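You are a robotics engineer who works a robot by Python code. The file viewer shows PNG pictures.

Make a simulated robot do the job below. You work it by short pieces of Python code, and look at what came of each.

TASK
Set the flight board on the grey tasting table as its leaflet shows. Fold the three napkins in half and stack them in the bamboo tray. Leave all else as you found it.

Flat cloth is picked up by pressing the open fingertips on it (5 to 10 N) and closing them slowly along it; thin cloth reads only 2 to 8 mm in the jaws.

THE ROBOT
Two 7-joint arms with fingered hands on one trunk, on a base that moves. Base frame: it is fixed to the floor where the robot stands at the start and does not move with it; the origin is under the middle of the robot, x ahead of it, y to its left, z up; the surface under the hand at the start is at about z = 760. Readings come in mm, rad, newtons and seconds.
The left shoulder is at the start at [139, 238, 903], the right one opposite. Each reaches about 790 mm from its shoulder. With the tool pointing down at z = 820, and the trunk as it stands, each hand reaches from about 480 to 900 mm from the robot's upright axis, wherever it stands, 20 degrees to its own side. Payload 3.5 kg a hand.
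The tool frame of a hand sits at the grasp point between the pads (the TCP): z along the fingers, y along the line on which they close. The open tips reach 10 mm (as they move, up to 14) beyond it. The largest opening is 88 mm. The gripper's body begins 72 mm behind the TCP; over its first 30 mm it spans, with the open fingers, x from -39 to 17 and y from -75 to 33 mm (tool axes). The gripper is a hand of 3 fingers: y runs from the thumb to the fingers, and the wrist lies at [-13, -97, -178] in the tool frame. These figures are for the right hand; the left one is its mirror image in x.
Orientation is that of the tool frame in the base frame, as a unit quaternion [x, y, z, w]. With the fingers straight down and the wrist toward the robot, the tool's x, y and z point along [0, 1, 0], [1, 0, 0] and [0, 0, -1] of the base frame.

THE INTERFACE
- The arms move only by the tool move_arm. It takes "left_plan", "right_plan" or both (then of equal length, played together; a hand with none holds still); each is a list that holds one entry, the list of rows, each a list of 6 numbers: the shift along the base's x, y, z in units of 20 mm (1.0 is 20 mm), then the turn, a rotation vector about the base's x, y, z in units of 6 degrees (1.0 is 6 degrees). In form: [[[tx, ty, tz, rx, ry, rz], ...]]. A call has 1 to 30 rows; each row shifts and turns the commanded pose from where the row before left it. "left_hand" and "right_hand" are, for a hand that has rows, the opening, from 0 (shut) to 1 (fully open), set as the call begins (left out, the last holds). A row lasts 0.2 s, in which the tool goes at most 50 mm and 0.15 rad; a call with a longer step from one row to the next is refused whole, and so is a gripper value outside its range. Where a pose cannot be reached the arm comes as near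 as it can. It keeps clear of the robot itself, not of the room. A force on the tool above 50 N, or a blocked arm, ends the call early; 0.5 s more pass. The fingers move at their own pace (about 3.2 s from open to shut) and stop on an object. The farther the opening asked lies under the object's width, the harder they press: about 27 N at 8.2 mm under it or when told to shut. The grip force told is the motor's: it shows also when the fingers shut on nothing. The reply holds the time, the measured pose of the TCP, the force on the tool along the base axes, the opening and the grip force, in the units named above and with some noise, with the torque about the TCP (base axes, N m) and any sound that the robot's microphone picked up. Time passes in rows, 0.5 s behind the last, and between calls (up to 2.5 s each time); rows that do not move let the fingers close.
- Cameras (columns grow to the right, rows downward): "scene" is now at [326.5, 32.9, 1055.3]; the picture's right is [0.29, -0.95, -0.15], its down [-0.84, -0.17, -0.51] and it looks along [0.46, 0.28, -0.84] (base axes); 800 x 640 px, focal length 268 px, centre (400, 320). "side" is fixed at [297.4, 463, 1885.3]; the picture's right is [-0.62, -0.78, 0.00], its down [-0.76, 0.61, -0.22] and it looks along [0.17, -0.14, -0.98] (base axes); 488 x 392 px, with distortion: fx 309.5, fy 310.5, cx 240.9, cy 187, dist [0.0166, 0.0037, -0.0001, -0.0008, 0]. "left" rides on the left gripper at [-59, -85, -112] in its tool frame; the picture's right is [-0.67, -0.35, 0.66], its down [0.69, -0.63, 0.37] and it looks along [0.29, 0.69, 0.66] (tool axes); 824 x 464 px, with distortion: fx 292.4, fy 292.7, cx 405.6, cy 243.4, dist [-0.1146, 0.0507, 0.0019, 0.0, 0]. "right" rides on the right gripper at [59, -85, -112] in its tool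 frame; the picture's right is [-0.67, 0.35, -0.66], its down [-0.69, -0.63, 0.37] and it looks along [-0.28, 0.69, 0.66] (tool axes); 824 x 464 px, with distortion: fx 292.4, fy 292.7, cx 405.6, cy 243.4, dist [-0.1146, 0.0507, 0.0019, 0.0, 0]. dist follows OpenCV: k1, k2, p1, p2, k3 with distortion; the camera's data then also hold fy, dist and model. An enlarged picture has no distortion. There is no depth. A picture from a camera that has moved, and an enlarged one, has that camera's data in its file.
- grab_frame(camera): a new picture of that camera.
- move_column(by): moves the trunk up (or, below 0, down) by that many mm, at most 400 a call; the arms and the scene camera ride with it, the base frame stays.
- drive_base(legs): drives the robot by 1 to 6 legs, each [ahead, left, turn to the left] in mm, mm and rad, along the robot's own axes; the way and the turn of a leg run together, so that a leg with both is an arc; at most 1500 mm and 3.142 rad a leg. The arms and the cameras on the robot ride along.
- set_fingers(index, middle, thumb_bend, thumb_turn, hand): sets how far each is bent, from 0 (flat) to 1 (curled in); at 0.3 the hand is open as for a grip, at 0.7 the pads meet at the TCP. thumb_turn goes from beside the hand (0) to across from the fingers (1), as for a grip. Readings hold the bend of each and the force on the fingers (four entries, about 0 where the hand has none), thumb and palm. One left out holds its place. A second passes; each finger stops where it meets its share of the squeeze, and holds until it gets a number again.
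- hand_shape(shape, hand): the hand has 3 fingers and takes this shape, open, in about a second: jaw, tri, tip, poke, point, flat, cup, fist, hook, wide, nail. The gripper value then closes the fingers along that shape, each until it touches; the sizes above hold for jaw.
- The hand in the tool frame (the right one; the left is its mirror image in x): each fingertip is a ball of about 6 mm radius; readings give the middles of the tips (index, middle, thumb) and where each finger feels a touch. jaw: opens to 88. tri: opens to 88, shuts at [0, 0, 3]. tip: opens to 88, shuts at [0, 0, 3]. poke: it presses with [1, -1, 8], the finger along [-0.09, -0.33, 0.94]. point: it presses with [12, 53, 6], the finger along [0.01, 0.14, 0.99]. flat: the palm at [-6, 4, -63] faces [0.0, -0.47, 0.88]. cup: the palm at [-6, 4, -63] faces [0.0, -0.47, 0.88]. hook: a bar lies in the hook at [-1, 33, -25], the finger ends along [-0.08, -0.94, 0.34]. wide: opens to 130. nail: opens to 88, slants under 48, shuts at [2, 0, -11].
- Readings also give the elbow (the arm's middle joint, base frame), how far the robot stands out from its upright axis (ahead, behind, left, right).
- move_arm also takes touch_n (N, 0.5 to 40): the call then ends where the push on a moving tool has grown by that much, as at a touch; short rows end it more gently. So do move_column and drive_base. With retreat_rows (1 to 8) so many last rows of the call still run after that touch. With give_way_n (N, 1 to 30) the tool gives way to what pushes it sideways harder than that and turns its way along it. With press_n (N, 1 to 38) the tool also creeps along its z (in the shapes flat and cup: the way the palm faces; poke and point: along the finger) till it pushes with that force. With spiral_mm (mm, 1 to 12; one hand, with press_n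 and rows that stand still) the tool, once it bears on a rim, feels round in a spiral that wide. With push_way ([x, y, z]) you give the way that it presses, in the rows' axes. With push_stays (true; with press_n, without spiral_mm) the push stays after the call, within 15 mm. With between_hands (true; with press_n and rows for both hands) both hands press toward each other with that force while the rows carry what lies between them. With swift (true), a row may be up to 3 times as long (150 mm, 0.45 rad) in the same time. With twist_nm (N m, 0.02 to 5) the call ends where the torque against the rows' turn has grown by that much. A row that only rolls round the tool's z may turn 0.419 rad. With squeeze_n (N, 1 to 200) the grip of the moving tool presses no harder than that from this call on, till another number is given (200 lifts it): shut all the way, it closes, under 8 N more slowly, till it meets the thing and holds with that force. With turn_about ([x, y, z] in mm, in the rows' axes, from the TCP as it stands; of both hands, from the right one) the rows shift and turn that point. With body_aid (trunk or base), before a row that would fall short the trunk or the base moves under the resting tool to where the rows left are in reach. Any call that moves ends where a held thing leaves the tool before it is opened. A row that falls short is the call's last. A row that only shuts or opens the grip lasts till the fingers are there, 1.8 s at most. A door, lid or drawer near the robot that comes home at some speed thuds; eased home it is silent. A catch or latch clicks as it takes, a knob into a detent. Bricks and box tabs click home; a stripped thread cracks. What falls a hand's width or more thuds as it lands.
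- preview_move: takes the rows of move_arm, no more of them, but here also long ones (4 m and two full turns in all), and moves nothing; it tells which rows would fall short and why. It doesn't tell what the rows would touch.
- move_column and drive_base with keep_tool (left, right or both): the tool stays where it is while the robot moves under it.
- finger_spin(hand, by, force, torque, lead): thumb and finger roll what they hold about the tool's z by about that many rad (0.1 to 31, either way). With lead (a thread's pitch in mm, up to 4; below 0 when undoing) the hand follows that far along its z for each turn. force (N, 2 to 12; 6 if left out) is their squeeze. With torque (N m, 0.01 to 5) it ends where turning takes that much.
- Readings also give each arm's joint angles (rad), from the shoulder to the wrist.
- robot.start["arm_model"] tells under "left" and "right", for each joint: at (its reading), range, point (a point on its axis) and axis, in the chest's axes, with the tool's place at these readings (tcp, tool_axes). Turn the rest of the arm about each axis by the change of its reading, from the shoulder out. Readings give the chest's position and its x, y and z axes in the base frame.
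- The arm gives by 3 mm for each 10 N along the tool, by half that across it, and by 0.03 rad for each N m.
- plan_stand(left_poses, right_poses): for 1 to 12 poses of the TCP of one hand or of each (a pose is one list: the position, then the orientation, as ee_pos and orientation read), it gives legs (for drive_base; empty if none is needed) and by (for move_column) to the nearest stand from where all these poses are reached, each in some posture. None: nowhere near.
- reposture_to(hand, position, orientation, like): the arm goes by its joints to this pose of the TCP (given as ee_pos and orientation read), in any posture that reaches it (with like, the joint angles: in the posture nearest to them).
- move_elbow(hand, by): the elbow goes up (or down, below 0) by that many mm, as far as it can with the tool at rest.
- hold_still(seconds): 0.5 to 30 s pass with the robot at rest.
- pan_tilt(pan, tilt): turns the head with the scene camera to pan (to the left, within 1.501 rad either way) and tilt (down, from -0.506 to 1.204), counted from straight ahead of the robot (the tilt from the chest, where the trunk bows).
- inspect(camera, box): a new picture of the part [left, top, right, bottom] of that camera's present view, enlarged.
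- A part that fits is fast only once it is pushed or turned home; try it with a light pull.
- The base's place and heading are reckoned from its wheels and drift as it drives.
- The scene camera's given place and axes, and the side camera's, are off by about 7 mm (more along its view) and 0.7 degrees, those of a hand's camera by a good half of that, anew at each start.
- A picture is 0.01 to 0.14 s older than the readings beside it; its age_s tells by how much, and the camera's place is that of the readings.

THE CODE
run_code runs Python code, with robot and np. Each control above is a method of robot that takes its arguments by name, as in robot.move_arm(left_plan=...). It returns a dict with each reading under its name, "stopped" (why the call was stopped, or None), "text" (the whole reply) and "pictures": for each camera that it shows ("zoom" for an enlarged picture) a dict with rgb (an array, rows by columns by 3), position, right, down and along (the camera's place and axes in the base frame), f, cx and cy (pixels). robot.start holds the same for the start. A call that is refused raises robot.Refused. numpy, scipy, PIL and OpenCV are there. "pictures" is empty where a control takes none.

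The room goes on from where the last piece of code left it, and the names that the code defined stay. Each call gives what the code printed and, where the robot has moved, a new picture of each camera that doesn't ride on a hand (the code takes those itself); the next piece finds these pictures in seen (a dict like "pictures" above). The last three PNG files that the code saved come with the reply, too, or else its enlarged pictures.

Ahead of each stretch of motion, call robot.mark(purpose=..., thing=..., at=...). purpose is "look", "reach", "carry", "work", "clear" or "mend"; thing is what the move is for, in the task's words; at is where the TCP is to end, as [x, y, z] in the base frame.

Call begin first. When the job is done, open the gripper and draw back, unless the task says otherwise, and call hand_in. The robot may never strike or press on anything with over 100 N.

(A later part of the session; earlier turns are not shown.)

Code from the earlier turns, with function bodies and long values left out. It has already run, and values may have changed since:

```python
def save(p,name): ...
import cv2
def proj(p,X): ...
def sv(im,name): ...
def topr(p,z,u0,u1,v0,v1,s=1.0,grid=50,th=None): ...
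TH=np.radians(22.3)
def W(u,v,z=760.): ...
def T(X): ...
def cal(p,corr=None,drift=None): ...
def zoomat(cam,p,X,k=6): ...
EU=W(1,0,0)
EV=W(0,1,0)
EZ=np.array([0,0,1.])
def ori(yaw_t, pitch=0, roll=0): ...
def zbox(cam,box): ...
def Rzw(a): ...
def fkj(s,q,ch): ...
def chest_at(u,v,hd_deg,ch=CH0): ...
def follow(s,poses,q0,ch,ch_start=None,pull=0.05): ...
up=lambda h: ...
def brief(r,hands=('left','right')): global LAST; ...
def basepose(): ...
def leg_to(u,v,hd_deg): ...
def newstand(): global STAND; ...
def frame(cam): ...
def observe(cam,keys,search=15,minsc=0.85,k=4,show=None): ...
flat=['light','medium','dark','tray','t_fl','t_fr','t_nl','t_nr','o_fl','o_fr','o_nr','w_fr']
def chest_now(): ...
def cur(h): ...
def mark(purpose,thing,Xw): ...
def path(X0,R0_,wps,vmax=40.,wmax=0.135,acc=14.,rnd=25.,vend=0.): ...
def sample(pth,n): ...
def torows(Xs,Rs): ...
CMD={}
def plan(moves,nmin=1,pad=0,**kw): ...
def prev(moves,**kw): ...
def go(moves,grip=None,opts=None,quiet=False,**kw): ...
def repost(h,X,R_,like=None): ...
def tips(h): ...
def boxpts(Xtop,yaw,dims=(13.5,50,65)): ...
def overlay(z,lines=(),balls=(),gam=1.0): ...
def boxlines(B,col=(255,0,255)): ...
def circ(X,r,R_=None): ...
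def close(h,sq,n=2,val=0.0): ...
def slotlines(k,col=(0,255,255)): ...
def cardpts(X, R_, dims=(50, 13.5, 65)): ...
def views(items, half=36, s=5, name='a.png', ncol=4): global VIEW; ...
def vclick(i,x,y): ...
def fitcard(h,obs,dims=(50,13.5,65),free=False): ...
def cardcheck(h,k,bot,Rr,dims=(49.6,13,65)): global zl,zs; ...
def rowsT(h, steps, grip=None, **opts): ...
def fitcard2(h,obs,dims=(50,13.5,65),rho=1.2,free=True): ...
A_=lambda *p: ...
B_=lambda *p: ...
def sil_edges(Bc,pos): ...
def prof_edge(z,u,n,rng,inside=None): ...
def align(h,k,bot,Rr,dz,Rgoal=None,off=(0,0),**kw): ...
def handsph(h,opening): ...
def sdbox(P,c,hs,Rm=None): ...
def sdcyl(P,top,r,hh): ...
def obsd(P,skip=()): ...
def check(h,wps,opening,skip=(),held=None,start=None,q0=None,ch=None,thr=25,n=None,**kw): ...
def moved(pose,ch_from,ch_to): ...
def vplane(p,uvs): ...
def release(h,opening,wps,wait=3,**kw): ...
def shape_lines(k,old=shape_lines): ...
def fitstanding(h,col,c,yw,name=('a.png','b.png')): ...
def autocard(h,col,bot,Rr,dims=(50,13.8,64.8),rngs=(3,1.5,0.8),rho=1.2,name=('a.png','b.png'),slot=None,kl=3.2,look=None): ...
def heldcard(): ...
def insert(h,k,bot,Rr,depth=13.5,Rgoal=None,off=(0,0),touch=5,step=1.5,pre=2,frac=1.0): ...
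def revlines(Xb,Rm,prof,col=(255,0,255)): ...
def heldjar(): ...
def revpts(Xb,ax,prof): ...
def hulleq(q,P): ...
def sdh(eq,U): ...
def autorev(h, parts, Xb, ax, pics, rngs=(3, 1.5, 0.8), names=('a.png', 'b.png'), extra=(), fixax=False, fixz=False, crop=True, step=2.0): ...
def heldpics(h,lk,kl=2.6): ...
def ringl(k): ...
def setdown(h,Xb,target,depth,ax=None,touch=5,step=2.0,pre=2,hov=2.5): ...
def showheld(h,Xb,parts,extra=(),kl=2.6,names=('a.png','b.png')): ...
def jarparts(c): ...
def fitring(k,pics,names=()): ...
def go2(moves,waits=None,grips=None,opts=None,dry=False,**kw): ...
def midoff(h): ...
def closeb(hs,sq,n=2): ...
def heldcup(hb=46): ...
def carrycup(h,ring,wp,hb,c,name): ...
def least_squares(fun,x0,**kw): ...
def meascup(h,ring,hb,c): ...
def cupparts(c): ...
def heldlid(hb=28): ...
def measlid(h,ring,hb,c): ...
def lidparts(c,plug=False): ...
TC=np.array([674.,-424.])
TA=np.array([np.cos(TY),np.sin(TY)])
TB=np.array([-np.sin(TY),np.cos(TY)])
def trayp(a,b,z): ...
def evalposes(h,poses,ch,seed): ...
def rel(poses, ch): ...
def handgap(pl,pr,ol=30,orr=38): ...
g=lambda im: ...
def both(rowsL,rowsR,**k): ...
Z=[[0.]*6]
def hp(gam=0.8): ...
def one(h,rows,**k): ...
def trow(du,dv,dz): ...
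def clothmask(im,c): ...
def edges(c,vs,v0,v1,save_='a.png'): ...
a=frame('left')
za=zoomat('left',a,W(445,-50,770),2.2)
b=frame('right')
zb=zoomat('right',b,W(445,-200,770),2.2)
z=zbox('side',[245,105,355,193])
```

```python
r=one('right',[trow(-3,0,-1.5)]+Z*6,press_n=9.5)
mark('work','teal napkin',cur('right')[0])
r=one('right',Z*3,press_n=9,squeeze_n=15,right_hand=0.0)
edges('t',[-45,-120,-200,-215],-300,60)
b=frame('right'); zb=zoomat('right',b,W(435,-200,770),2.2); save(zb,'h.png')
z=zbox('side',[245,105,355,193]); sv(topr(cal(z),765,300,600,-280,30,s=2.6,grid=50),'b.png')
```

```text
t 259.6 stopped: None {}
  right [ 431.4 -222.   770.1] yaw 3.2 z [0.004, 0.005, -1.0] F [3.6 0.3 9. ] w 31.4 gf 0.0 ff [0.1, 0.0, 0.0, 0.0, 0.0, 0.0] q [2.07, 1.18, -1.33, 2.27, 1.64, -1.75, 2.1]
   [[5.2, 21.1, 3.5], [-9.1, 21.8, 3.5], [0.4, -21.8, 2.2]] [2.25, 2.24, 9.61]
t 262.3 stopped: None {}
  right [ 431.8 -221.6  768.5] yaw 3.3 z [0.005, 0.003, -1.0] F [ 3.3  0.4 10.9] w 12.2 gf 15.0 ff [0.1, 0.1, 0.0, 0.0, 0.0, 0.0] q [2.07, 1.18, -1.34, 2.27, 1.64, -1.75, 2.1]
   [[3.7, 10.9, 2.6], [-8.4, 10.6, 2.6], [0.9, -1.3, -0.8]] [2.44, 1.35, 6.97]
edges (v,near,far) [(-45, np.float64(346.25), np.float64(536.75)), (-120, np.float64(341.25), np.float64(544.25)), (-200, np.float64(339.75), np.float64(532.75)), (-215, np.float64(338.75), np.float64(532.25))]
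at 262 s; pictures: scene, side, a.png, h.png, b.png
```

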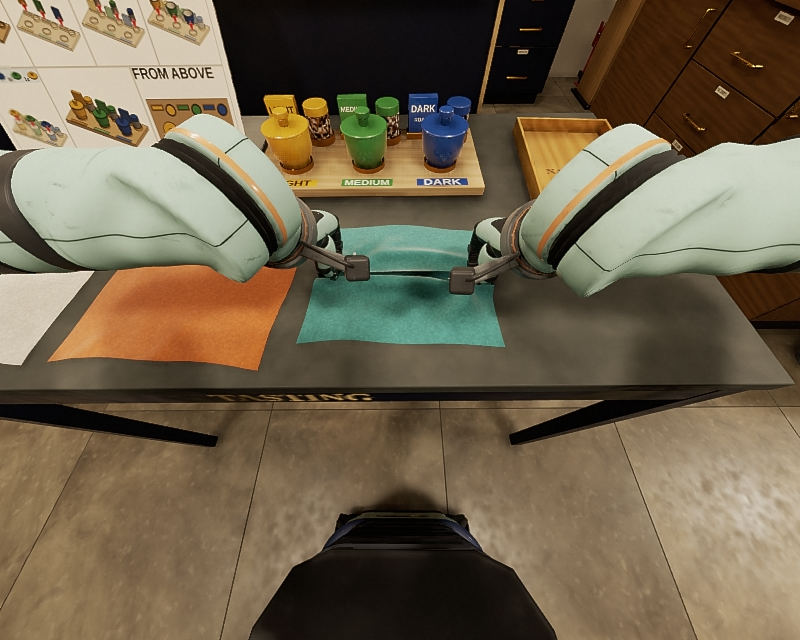

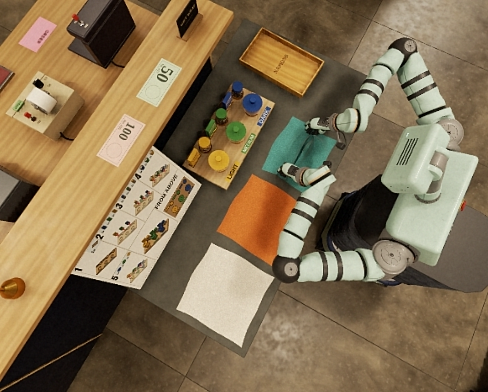

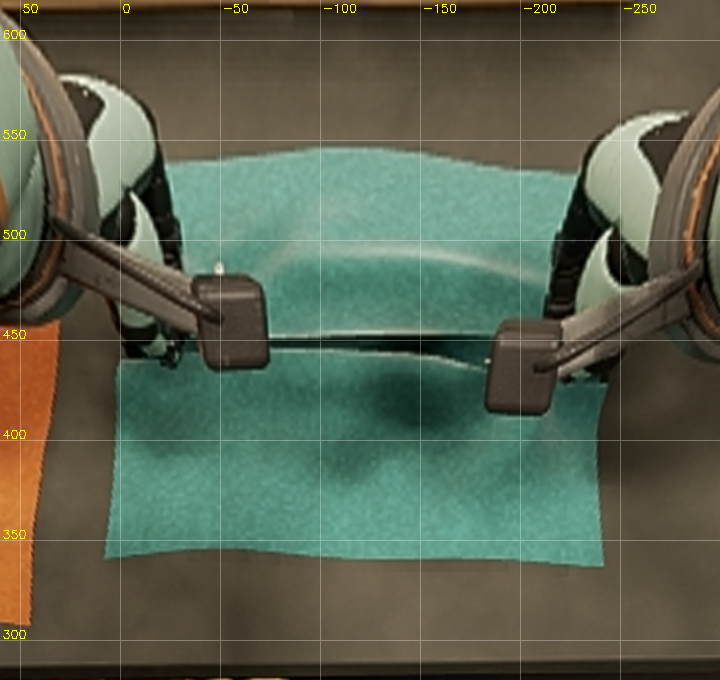

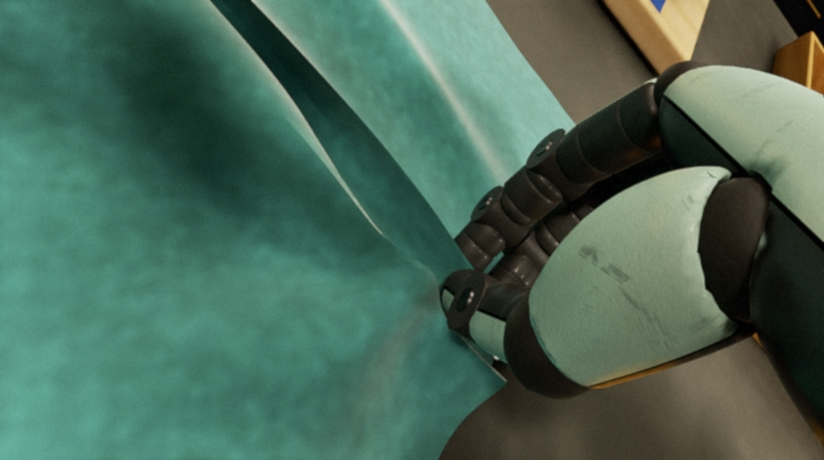

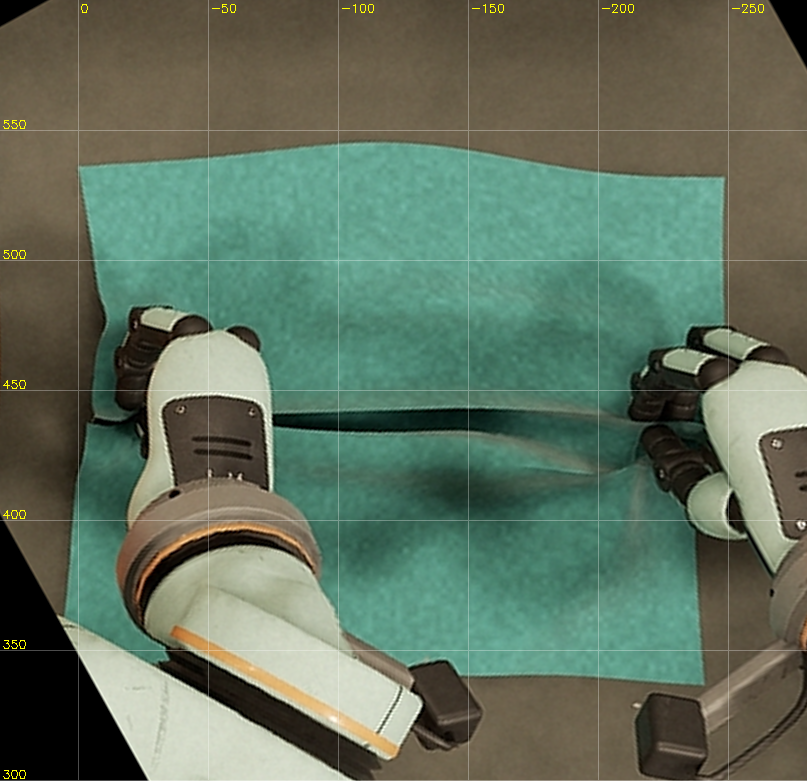

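```python
CMD.clear(); Xl,Rl=cur('left'); Xr,Rr=cur('right'); print(T(Xl),T(Xr))
mark('work','teal napkin',W(440,-25,900))
r=go({'left':[(W(441,-27,804),ori(-3))],'right':[(W(434,-223,804),ori(3))]},vmax=9,acc=4)
print(r['left_fingertips'],r['right_fingertips'])
hp(); z=zbox('scene',[280,190,540,398]); save(z,'a.png')
```

```text
[442.7 -27.5 769.7] [ 431.8 -221.6  768.5]
t 264.0 stopped: None {}
  left [440.7 -27.1 799.3] yaw -3.0 z [-0.007, 0.0, -1.0] F [-0.8 -1.3 -1.3] w 4.1 gf 14.5 ff [0.1, 0.0, 0.0, 0.0, 0.1, 0.0] q [2.0, 1.12, -1.14, 2.2, 1.78, -1.93, 2.1]
  right [ 433.3 -223.1  800.3] yaw 2.8 z [-0.003, 0.005, -1.0] F [ 1.2  2.2 -0.9] w 8.4 gf 15.2 ff [0.0, 0.0, 0.0, 0.0, 0.1, 0.0] q [2.14, 1.2, -1.31, 2.25, 1.76, -1.78, 2.08]
  >> ["left joints allow a turn about the tool's z of: [2.269, -1.396]", "right joints allow a turn about the tool's z of: [1.396, -2.269]"]
[[-2.2, 6.0, 3.0], [8.3, 5.3, 0.8], [0.6, -2.8, -0.7]] [[4.5, 10.9, 1.5], [-9.4, 8.1, 2.9], [0.4, 0.0, 0.1]]
at 264 s; pictures: scene, side, h.png, a.png
```

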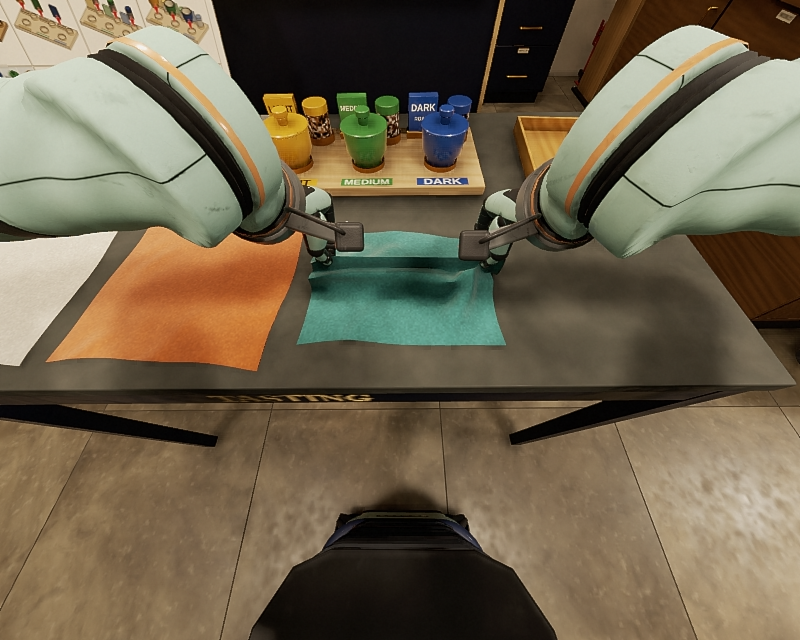

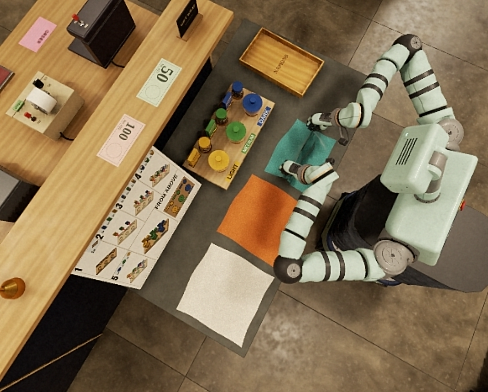

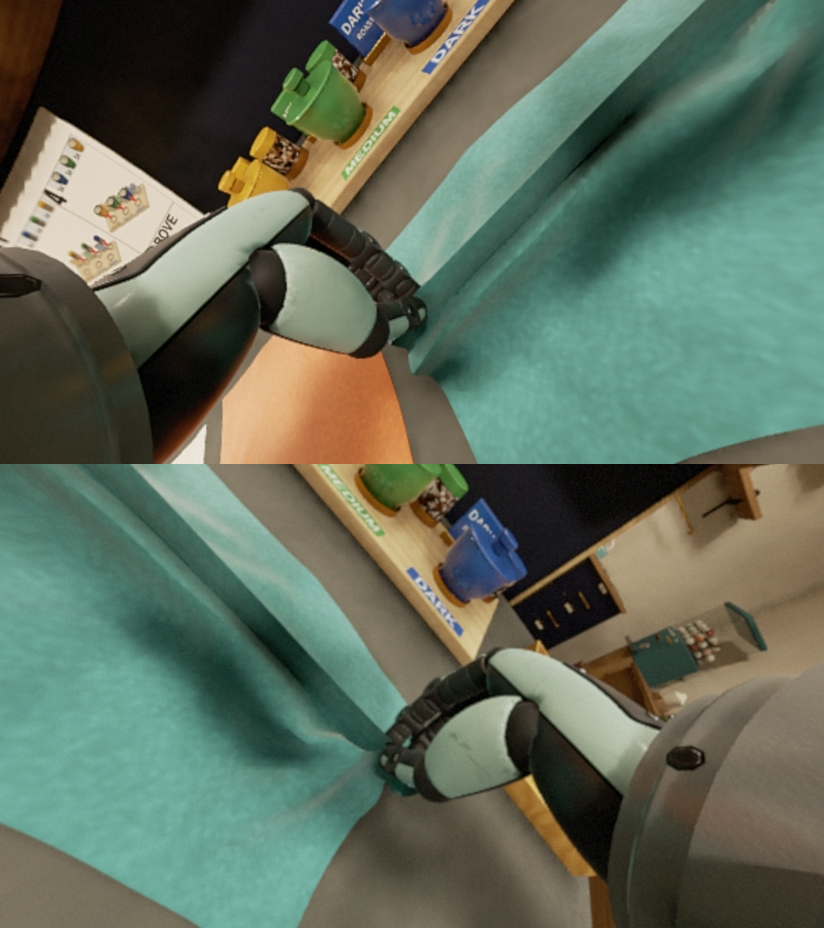

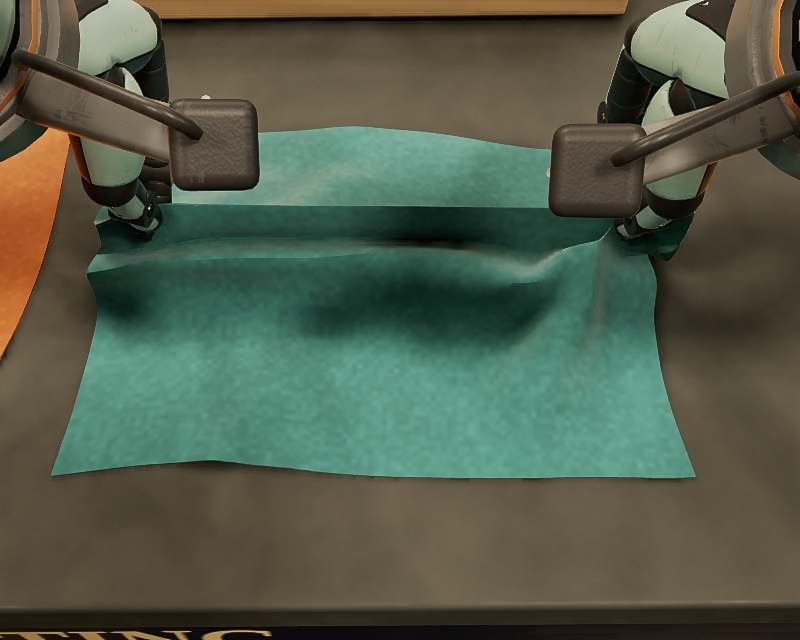

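```python
a=frame('left'); b=frame('right'); p=frame('scene'); s_=frame('side')
g=lambda im,gm=0.7:(255*(np.asarray(im)/255.)**gm).astype(np.uint8)
za=zoomat('left',a,W(425,-10,780),3.2); zb=zoomat('right',b,W(425,-240,780),3.2)
sv(g(np.vstack([za['rgb'],zb['rgb']])),'h.png')
z1=zoomat('scene',p,W(435,-15,785),8); z2=zoomat('scene',p,W(430,-235,785),8)
sv(g(np.hstack([z1['rgb'],z2['rgb']])),'a.png')
z=zbox('side',[245,105,355,193]); sv(g(topr(cal(z),775,300,600,-280,40,s=2.6,grid=50)),'b.png')
```

```text
at 264 s; pictures: h.png, a.png, b.png
```

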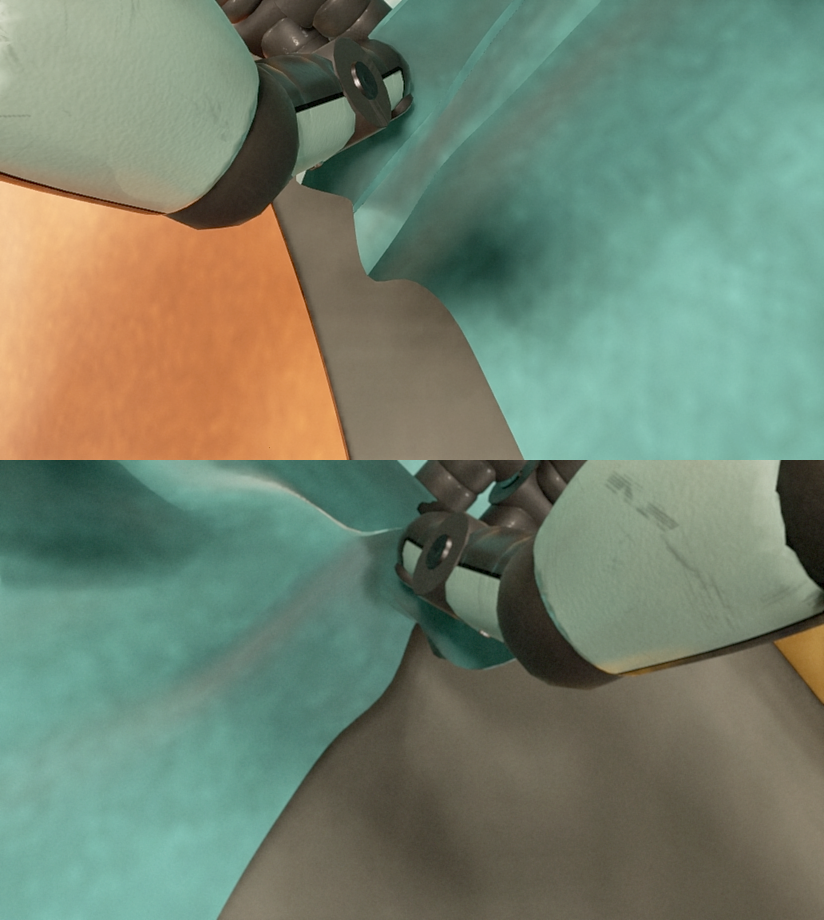

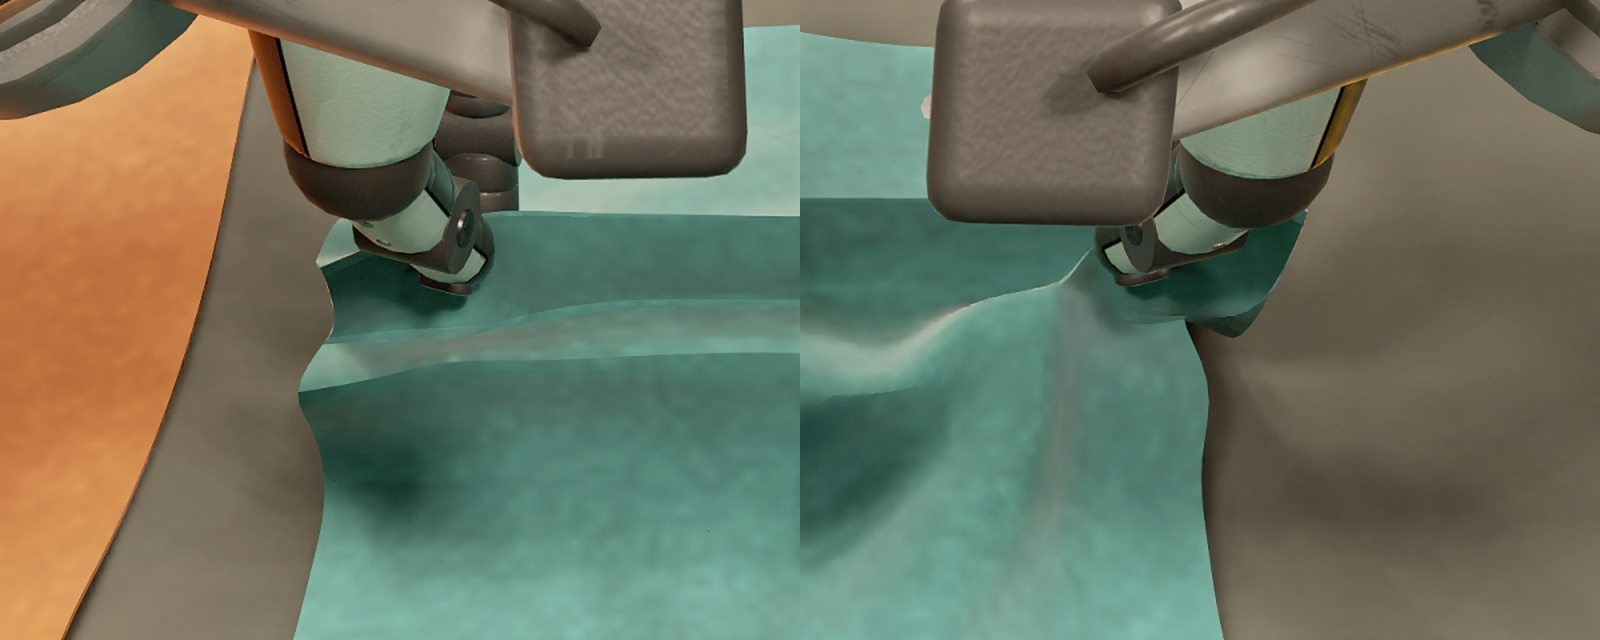

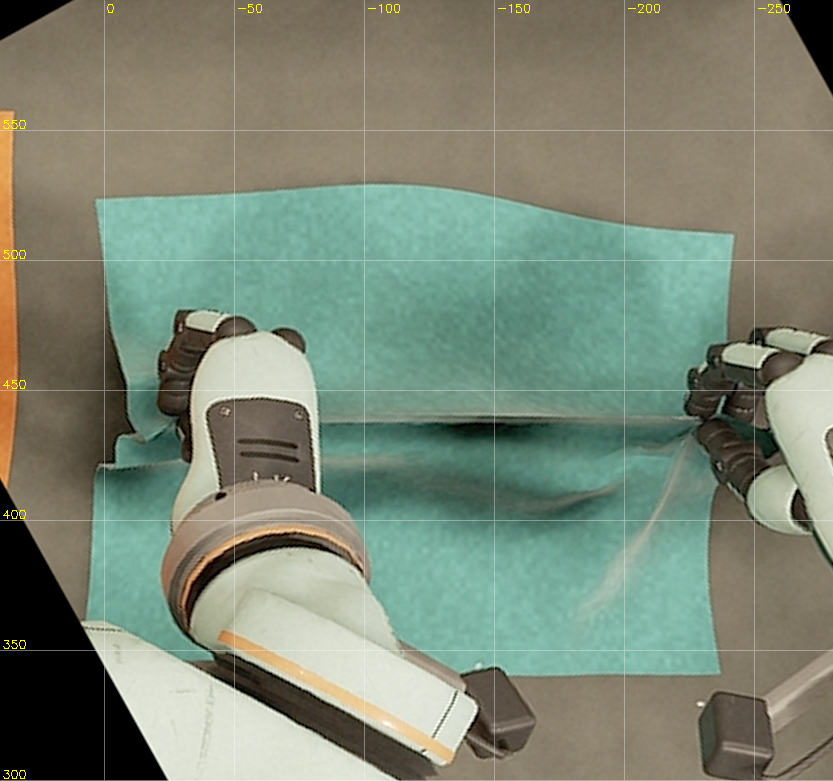

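```python
r=go({'left':[(W(440,-27,935),ori(-3))],'right':[(W(436,-223,935),ori(3))]},vmax=18,acc=6,pad=2)
print(r['left_fingertips'],r['right_fingertips'])
hp(); z=zbox('scene',[240,110,560,366]); save(z,'a.png')
z=zbox('side',[235,90,365,194]); save(z,'b.png')
```

```text
t 266.9 stopped: None {}
  left [439.8 -26.7 929.3] yaw -3.0 z [-0.007, 0.0, -1.0] F [ 0.5  0.6 -2.3] w 3.9 gf 14.6 ff [0.0, 0.0, 0.1, 0.0, 0.0, 0.1] q [2.33, 1.15, -1.11, 2.0, 2.16, -2.06, 2.01]
  right [ 435.1 -222.8  930.5] yaw 2.8 z [-0.003, 0.005, -1.0] F [ 1.3  2.1 -0.1] w 8.4 gf 14.6 ff [0.0, 0.1, 0.1, 0.0, 0.1, 0.0] q [2.44, 1.21, -1.24, 2.03, 2.14, -1.94, 1.95]
  >> ["left joints allow a turn about the tool's z of: [1.745, -1.047]", "right joints allow a turn about the tool's z of: [1.047, -1.745]"]
[[-2.2, 6.0, 3.0], [8.3, 5.3, 0.8], [-0.3, -2.2, -0.5]] [[4.5, 10.9, 1.5], [-9.4, 8.1, 2.9], [0.4, 0.0, 0.1]]
at 268 s; pictures: scene, side, h.png, a.png, b.png
```

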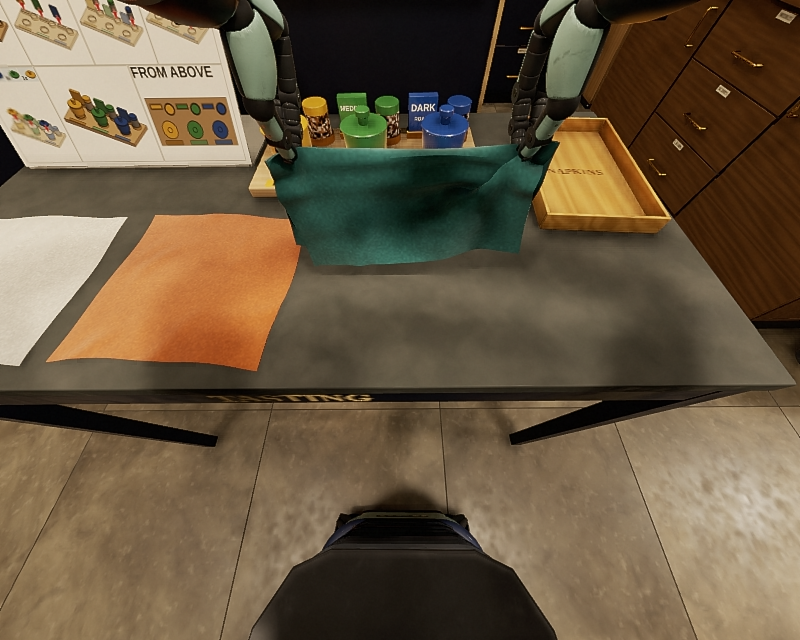

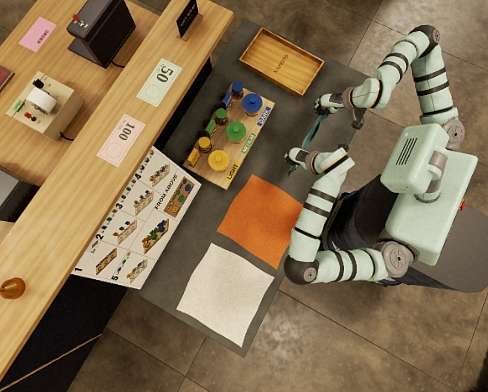

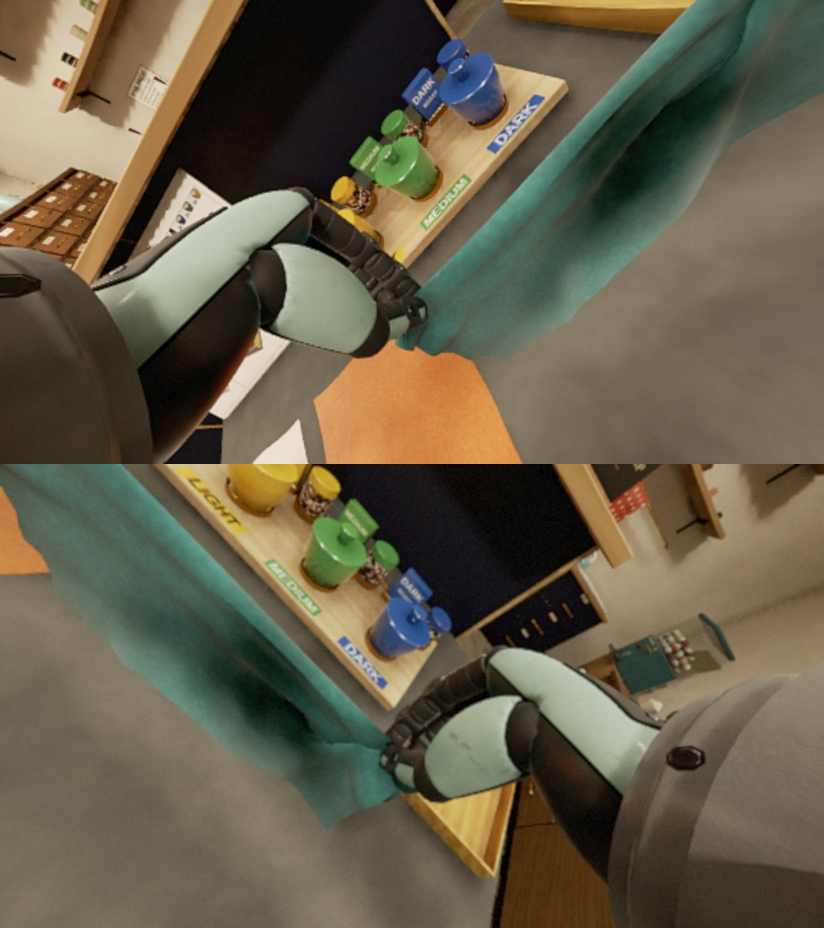

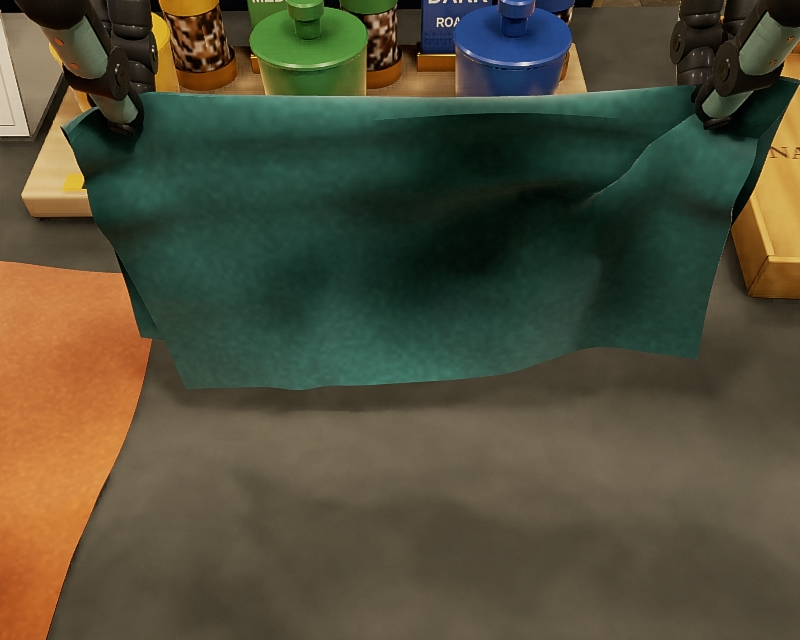

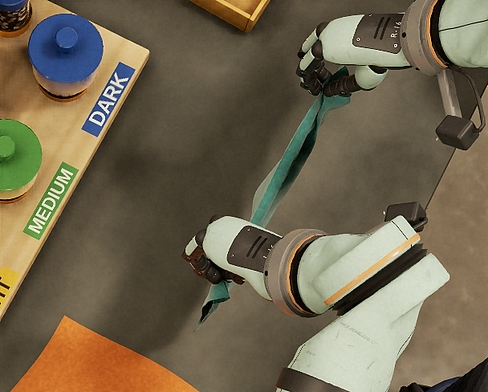

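```python
def front(p,u,v0,v1,z0,z1,s=3,grid=25,gm=0.7):
    vs=np.arange(v1,v0,-1/s); zs=np.arange(z1,z0,-1/s); ZZ,VV=np.meshgrid(zs,vs,indexing='ij')
    P=u*EU+VV[...,None]*EV+ZZ[...,None]*EZ
    uv=proj(cal(p),P).astype(np.float32); im=cv2.remap(np.ascontiguousarray(p['rgb']).astype(np.uint8),uv[...,0],uv[...,1],cv2.INTER_CUBIC); im=g(im,gm); o=im.copy()
    for z in np.arange(np.ceil(z0/grid)*grid,z1,grid):
        k=int(round((z1-z)*s)); cv2.line(o,(0,k),(im.shape[1],k),(255,255,255),1)
        for q in(im,o): cv2.putText(q,str(int(z)),(2,k-2),0,0.4,(255,255,0),1)
    for v in np.arange(np.ceil(v0/grid)*grid,v1,grid):
        k=int(round((v1-v)*s)); cv2.line(o,(k,0),(k,im.shape[0]),(255,255,255),1)
        for q in(im,o): cv2.putText(q,str(int(v)),(k+2,12),0,0.4,(255,255,0),1)
    return cv2.addWeighted(im,0.75,o,0.25,0)
z=zbox('scene',[240,110,580,382]); sv(front(z,439,-275,25,750,960),'a.png')
a=frame('left'); b=frame('right'); s_=zbox('side',[265,95,345,175])
za=zoomat('left',a,W(440,-10,860),2.5); zb=zoomat('right',b,W(440,-240,860),2.5)
sv(g(np.vstack([za['rgb'],zb['rgb']])),'h.png'); sv(g(s_['rgb']),'b.png')
print(T(cal(z)['position']))
```

```text
[ 207.8 -120.1 1053.2]
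at 268 s; pictures: a.png, h.png, b.png
```

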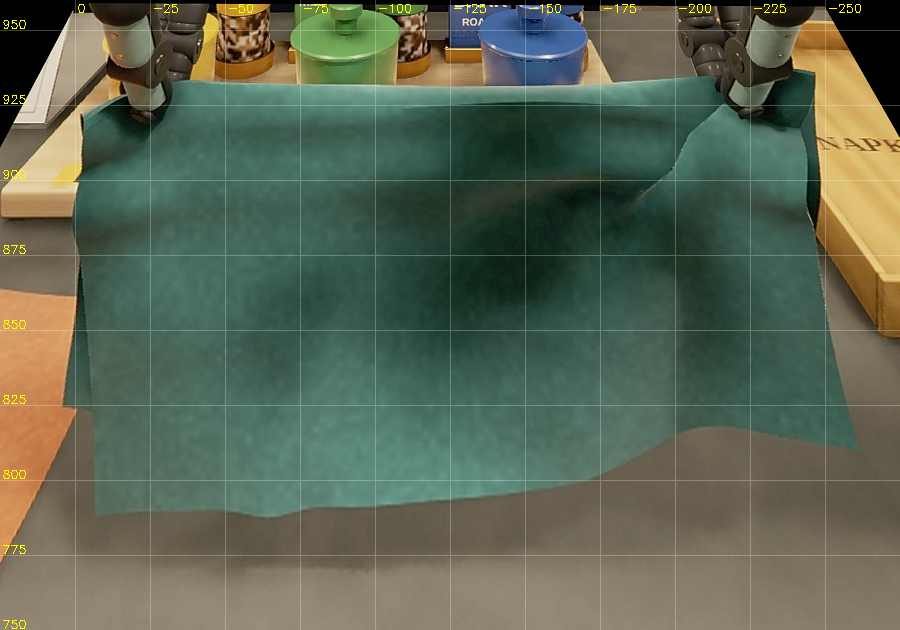

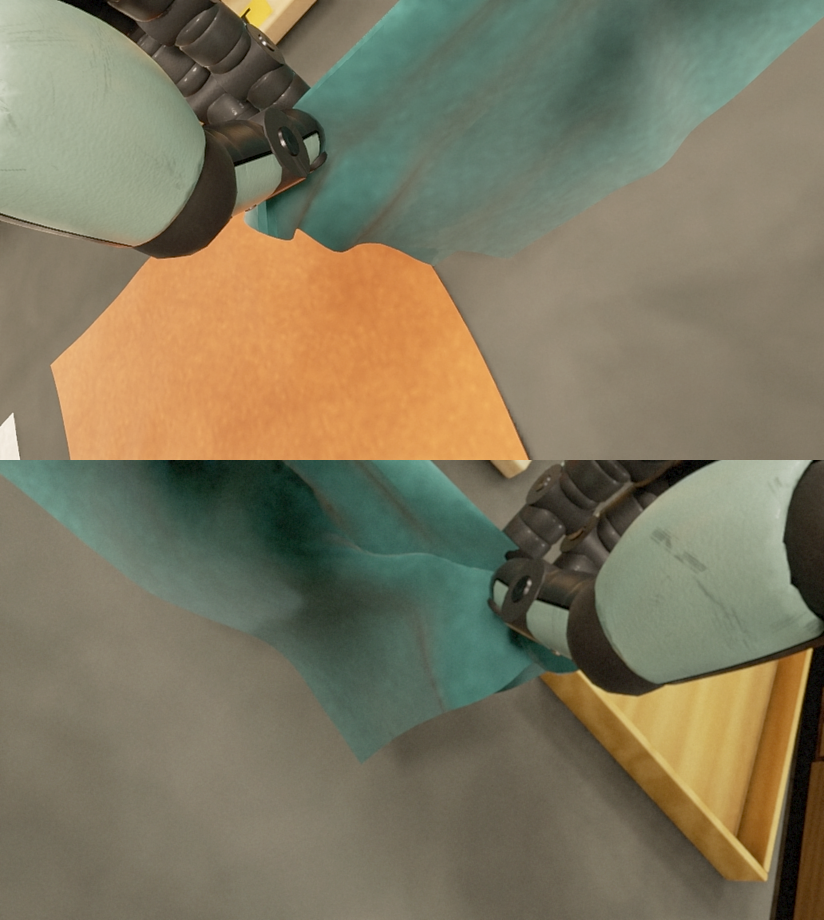

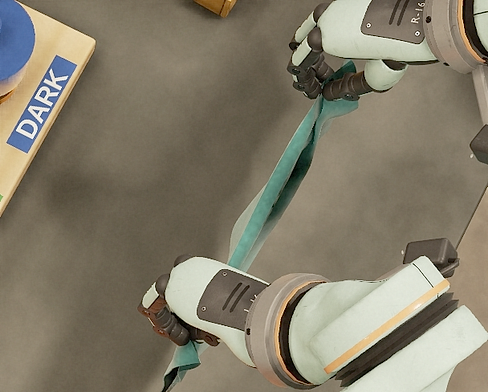

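```python
flat=[k for k in flat if not k.startswith('t_')]
mark('carry','teal napkin',trayp(-100,60,780))
lg=leg_to(-119,-480,0); print(lg)
r=robot.drive_base(legs=[lg]); newstand(); CMD.clear(); brief(r)
p=frame('scene'); s_=frame('side')
a=topr(cal(p),0,-400,2000,-2200,-200,s=0.35,grid=200); b=topr(cal(s_),0,-400,2000,-2200,-200,s=0.35,grid=200)
sv(np.hstack([g(a),g(b)]),'a.png'); hp();
```

```text
[-0.4305905690635944, -357.25670900648447, -0.004396170016411238]
t 270.0 stopped: None {}
  left [ 438.4 -384.8  929.3] yaw -3.5 z [-0.006, -0.001, -1.0] F [ 0.3 -2.2 -0.6] w 3.9 gf 15.3 ff [0.1, 0.0, 0.1, 0.1, 0.1, 0.0] q [2.33, 1.15, -1.11, 2.0, 2.16, -2.06, 2.01]
  right [ 432.  -581.7  930.9] yaw 2.4 z [-0.004, -0.001, -1.0] F [ 1.9  2.  -1.1] w 8.4 gf 15.1 ff [0.1, 0.0, 0.0, 0.0, 0.1, 0.0] q [2.44, 1.21, -1.25, 2.03, 2.15, -1.94, 1.95]
at 271 s; pictures: scene, side, a.png, h.png
```

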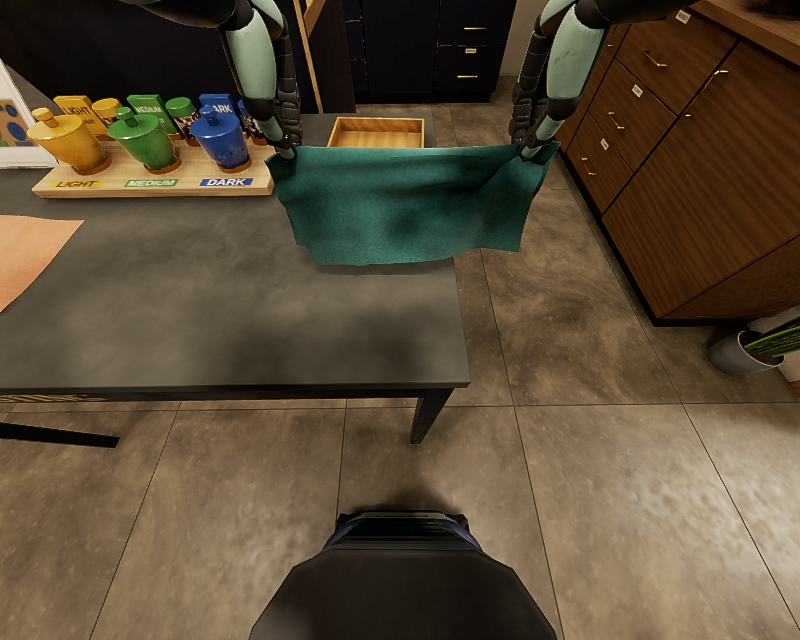

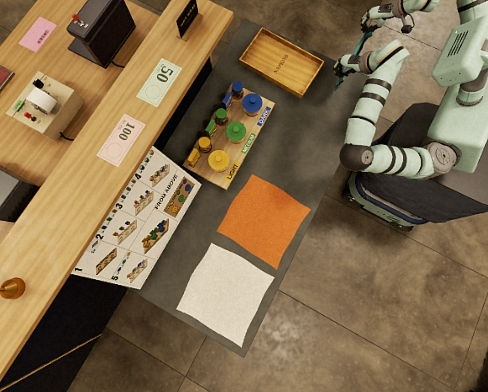

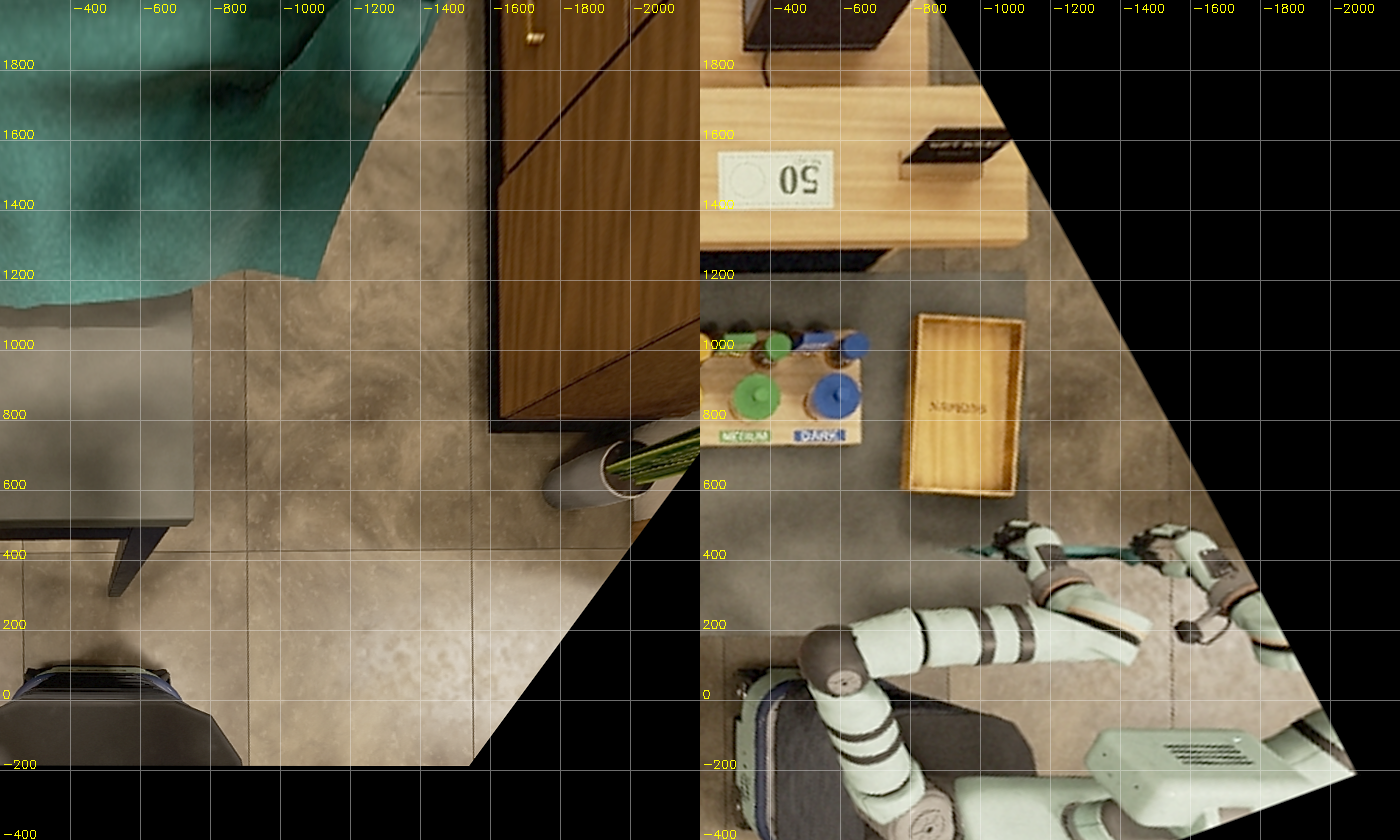

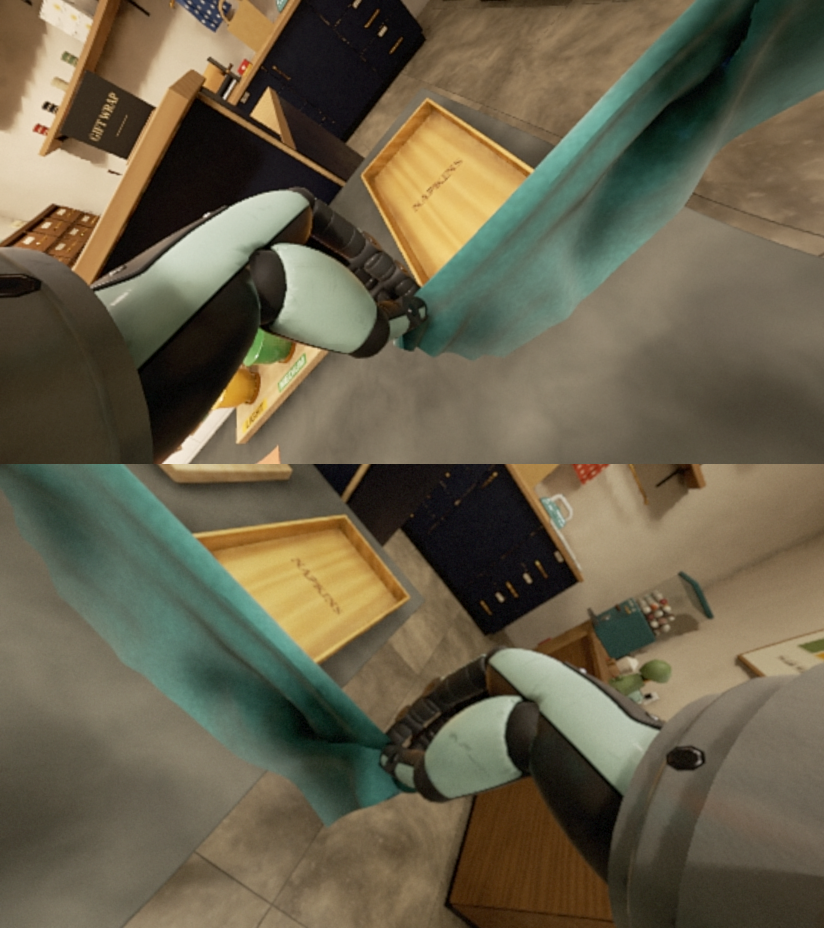

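```python
print(TC,TA,TB)
HD=np.degrees(np.arctan2(TB[1],TB[0])); SB=TC-680*TB; print(HD,SB)
def arcpts(lg,n=30):
    X,h=basepose(); out=[]
    for t in np.linspace(0,1,n):
        th=lg[2]*t; k=np.sinc(th/2/np.pi)*t
        d=Rzw(h+th/2).apply([lg[0],lg[1],0])*k; out.append((T(X+d)[:2],h+th-TH))
    return out
lg=leg_to(SB[0],SB[1],HD); print(lg)
pts=arcpts(lg)
print(min(np.linalg.norm(p_-[287,-545]) for p_,h in pts),min(p_[1] for p_,h in pts),pts[-1])
mark('carry','teal napkin',trayp(-100,60,780))
r=robot.drive_base(legs=[lg]); newstand(); CMD.clear(); brief(r); hp();
```

```text
[ 674. -424.] [ 1.  -0.1] [0.1 1. ]
86.1 [  627.7 -1102.4]
[142.65532246636116, -1069.1669454727444, 1.5133323159507066]
380.28137520974246 -1103.856166831355 (array([  627.7, -1102.4]), np.float64(1.5027284859671177))
t 276.6 stopped: None {}
  left [ 595.7 -561.4  929.3] yaw 79.9 z [-0.002, -0.006, -1.0] F [ 1.2 -0.3 -0.3] w 3.8 gf 14.5 ff [0.0, 0.0, 0.0, 0.0, 0.1, 0.0] q [2.33, 1.15, -1.11, 2.0, 2.16, -2.06, 2.01]
  right [ 790.6 -590.1  930.4] yaw 85.8 z [-0.001, -0.006, -1.0] F [-1.2  1.3 -0.3] w 8.4 gf 15.3 ff [0.0, 0.0, 0.0, 0.0, 0.0, 0.1] q [2.44, 1.21, -1.25, 2.03, 2.15, -1.94, 1.95]
at 278 s; pictures: scene, side, h.png
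```

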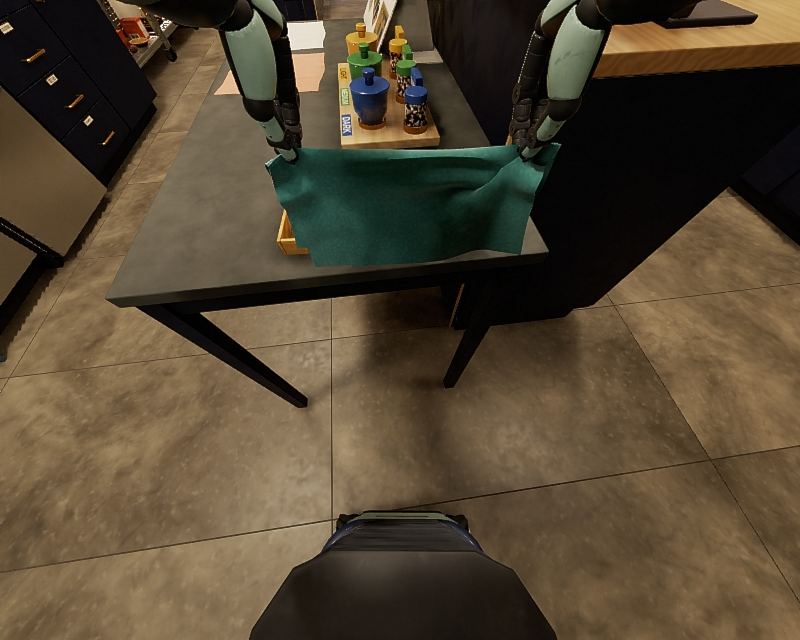

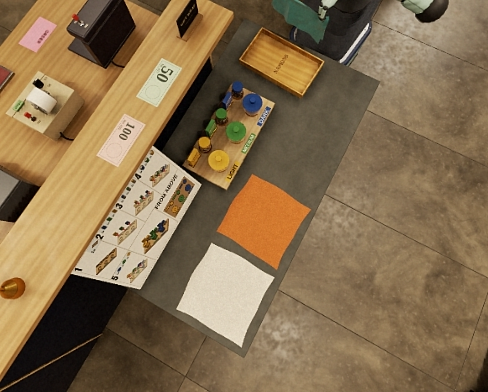

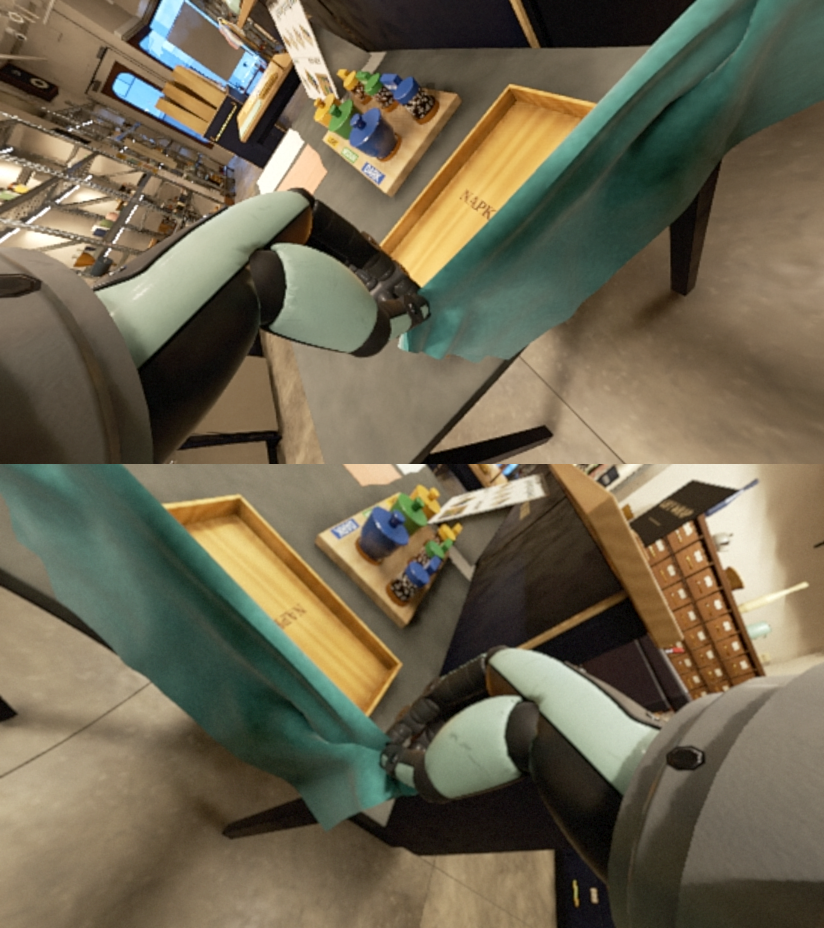

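```python
p=observe('scene',['light','medium','dark','o_fr','o_nr','o_fl'],search=30,minsc=0.75,k=6)
a=observe('left',['light','medium','dark','tray','o_fr','o_nr'],search=30,minsc=0.75,k=4)
b=observe('right',['light','medium','dark','tray','o_fr'],search=30,minsc=0.75,k=4)
```

```text
scene light 0.89 [-4.0, -5.8]; medium 0.84 [-3.8, -5.0]; dark 0.90 [-3.5, -4.6]; o_fr 0.83 [-4.2, -5.0]; o_nr 0.72 [-3.4, -6.7] X; o_fl 0.90 [-4.9, -6.4]
left light 0.81 [-5.7, -4.3]; medium 0.82 [-5.2, -3.6]; dark 0.91 [-4.9, -3.3]; tray 0.98 [-4.9, -2.2]; o_fr 0.86 [-5.8, -4.2]; o_nr 0.47 [-21.3, -6.4] X
right light 0.27 [9.2, -4.7] X; medium 0.24 [-25.0, 30.0] X; dark 0.83 [-2.6, -3.5]; tray 0.80 [-3.3, -2.0]; o_fr 0.85 [-2.8, -4.4]
at 278 s; pictures: 910_zoom.png, 911_zoom.png, 912_zoom.png
```

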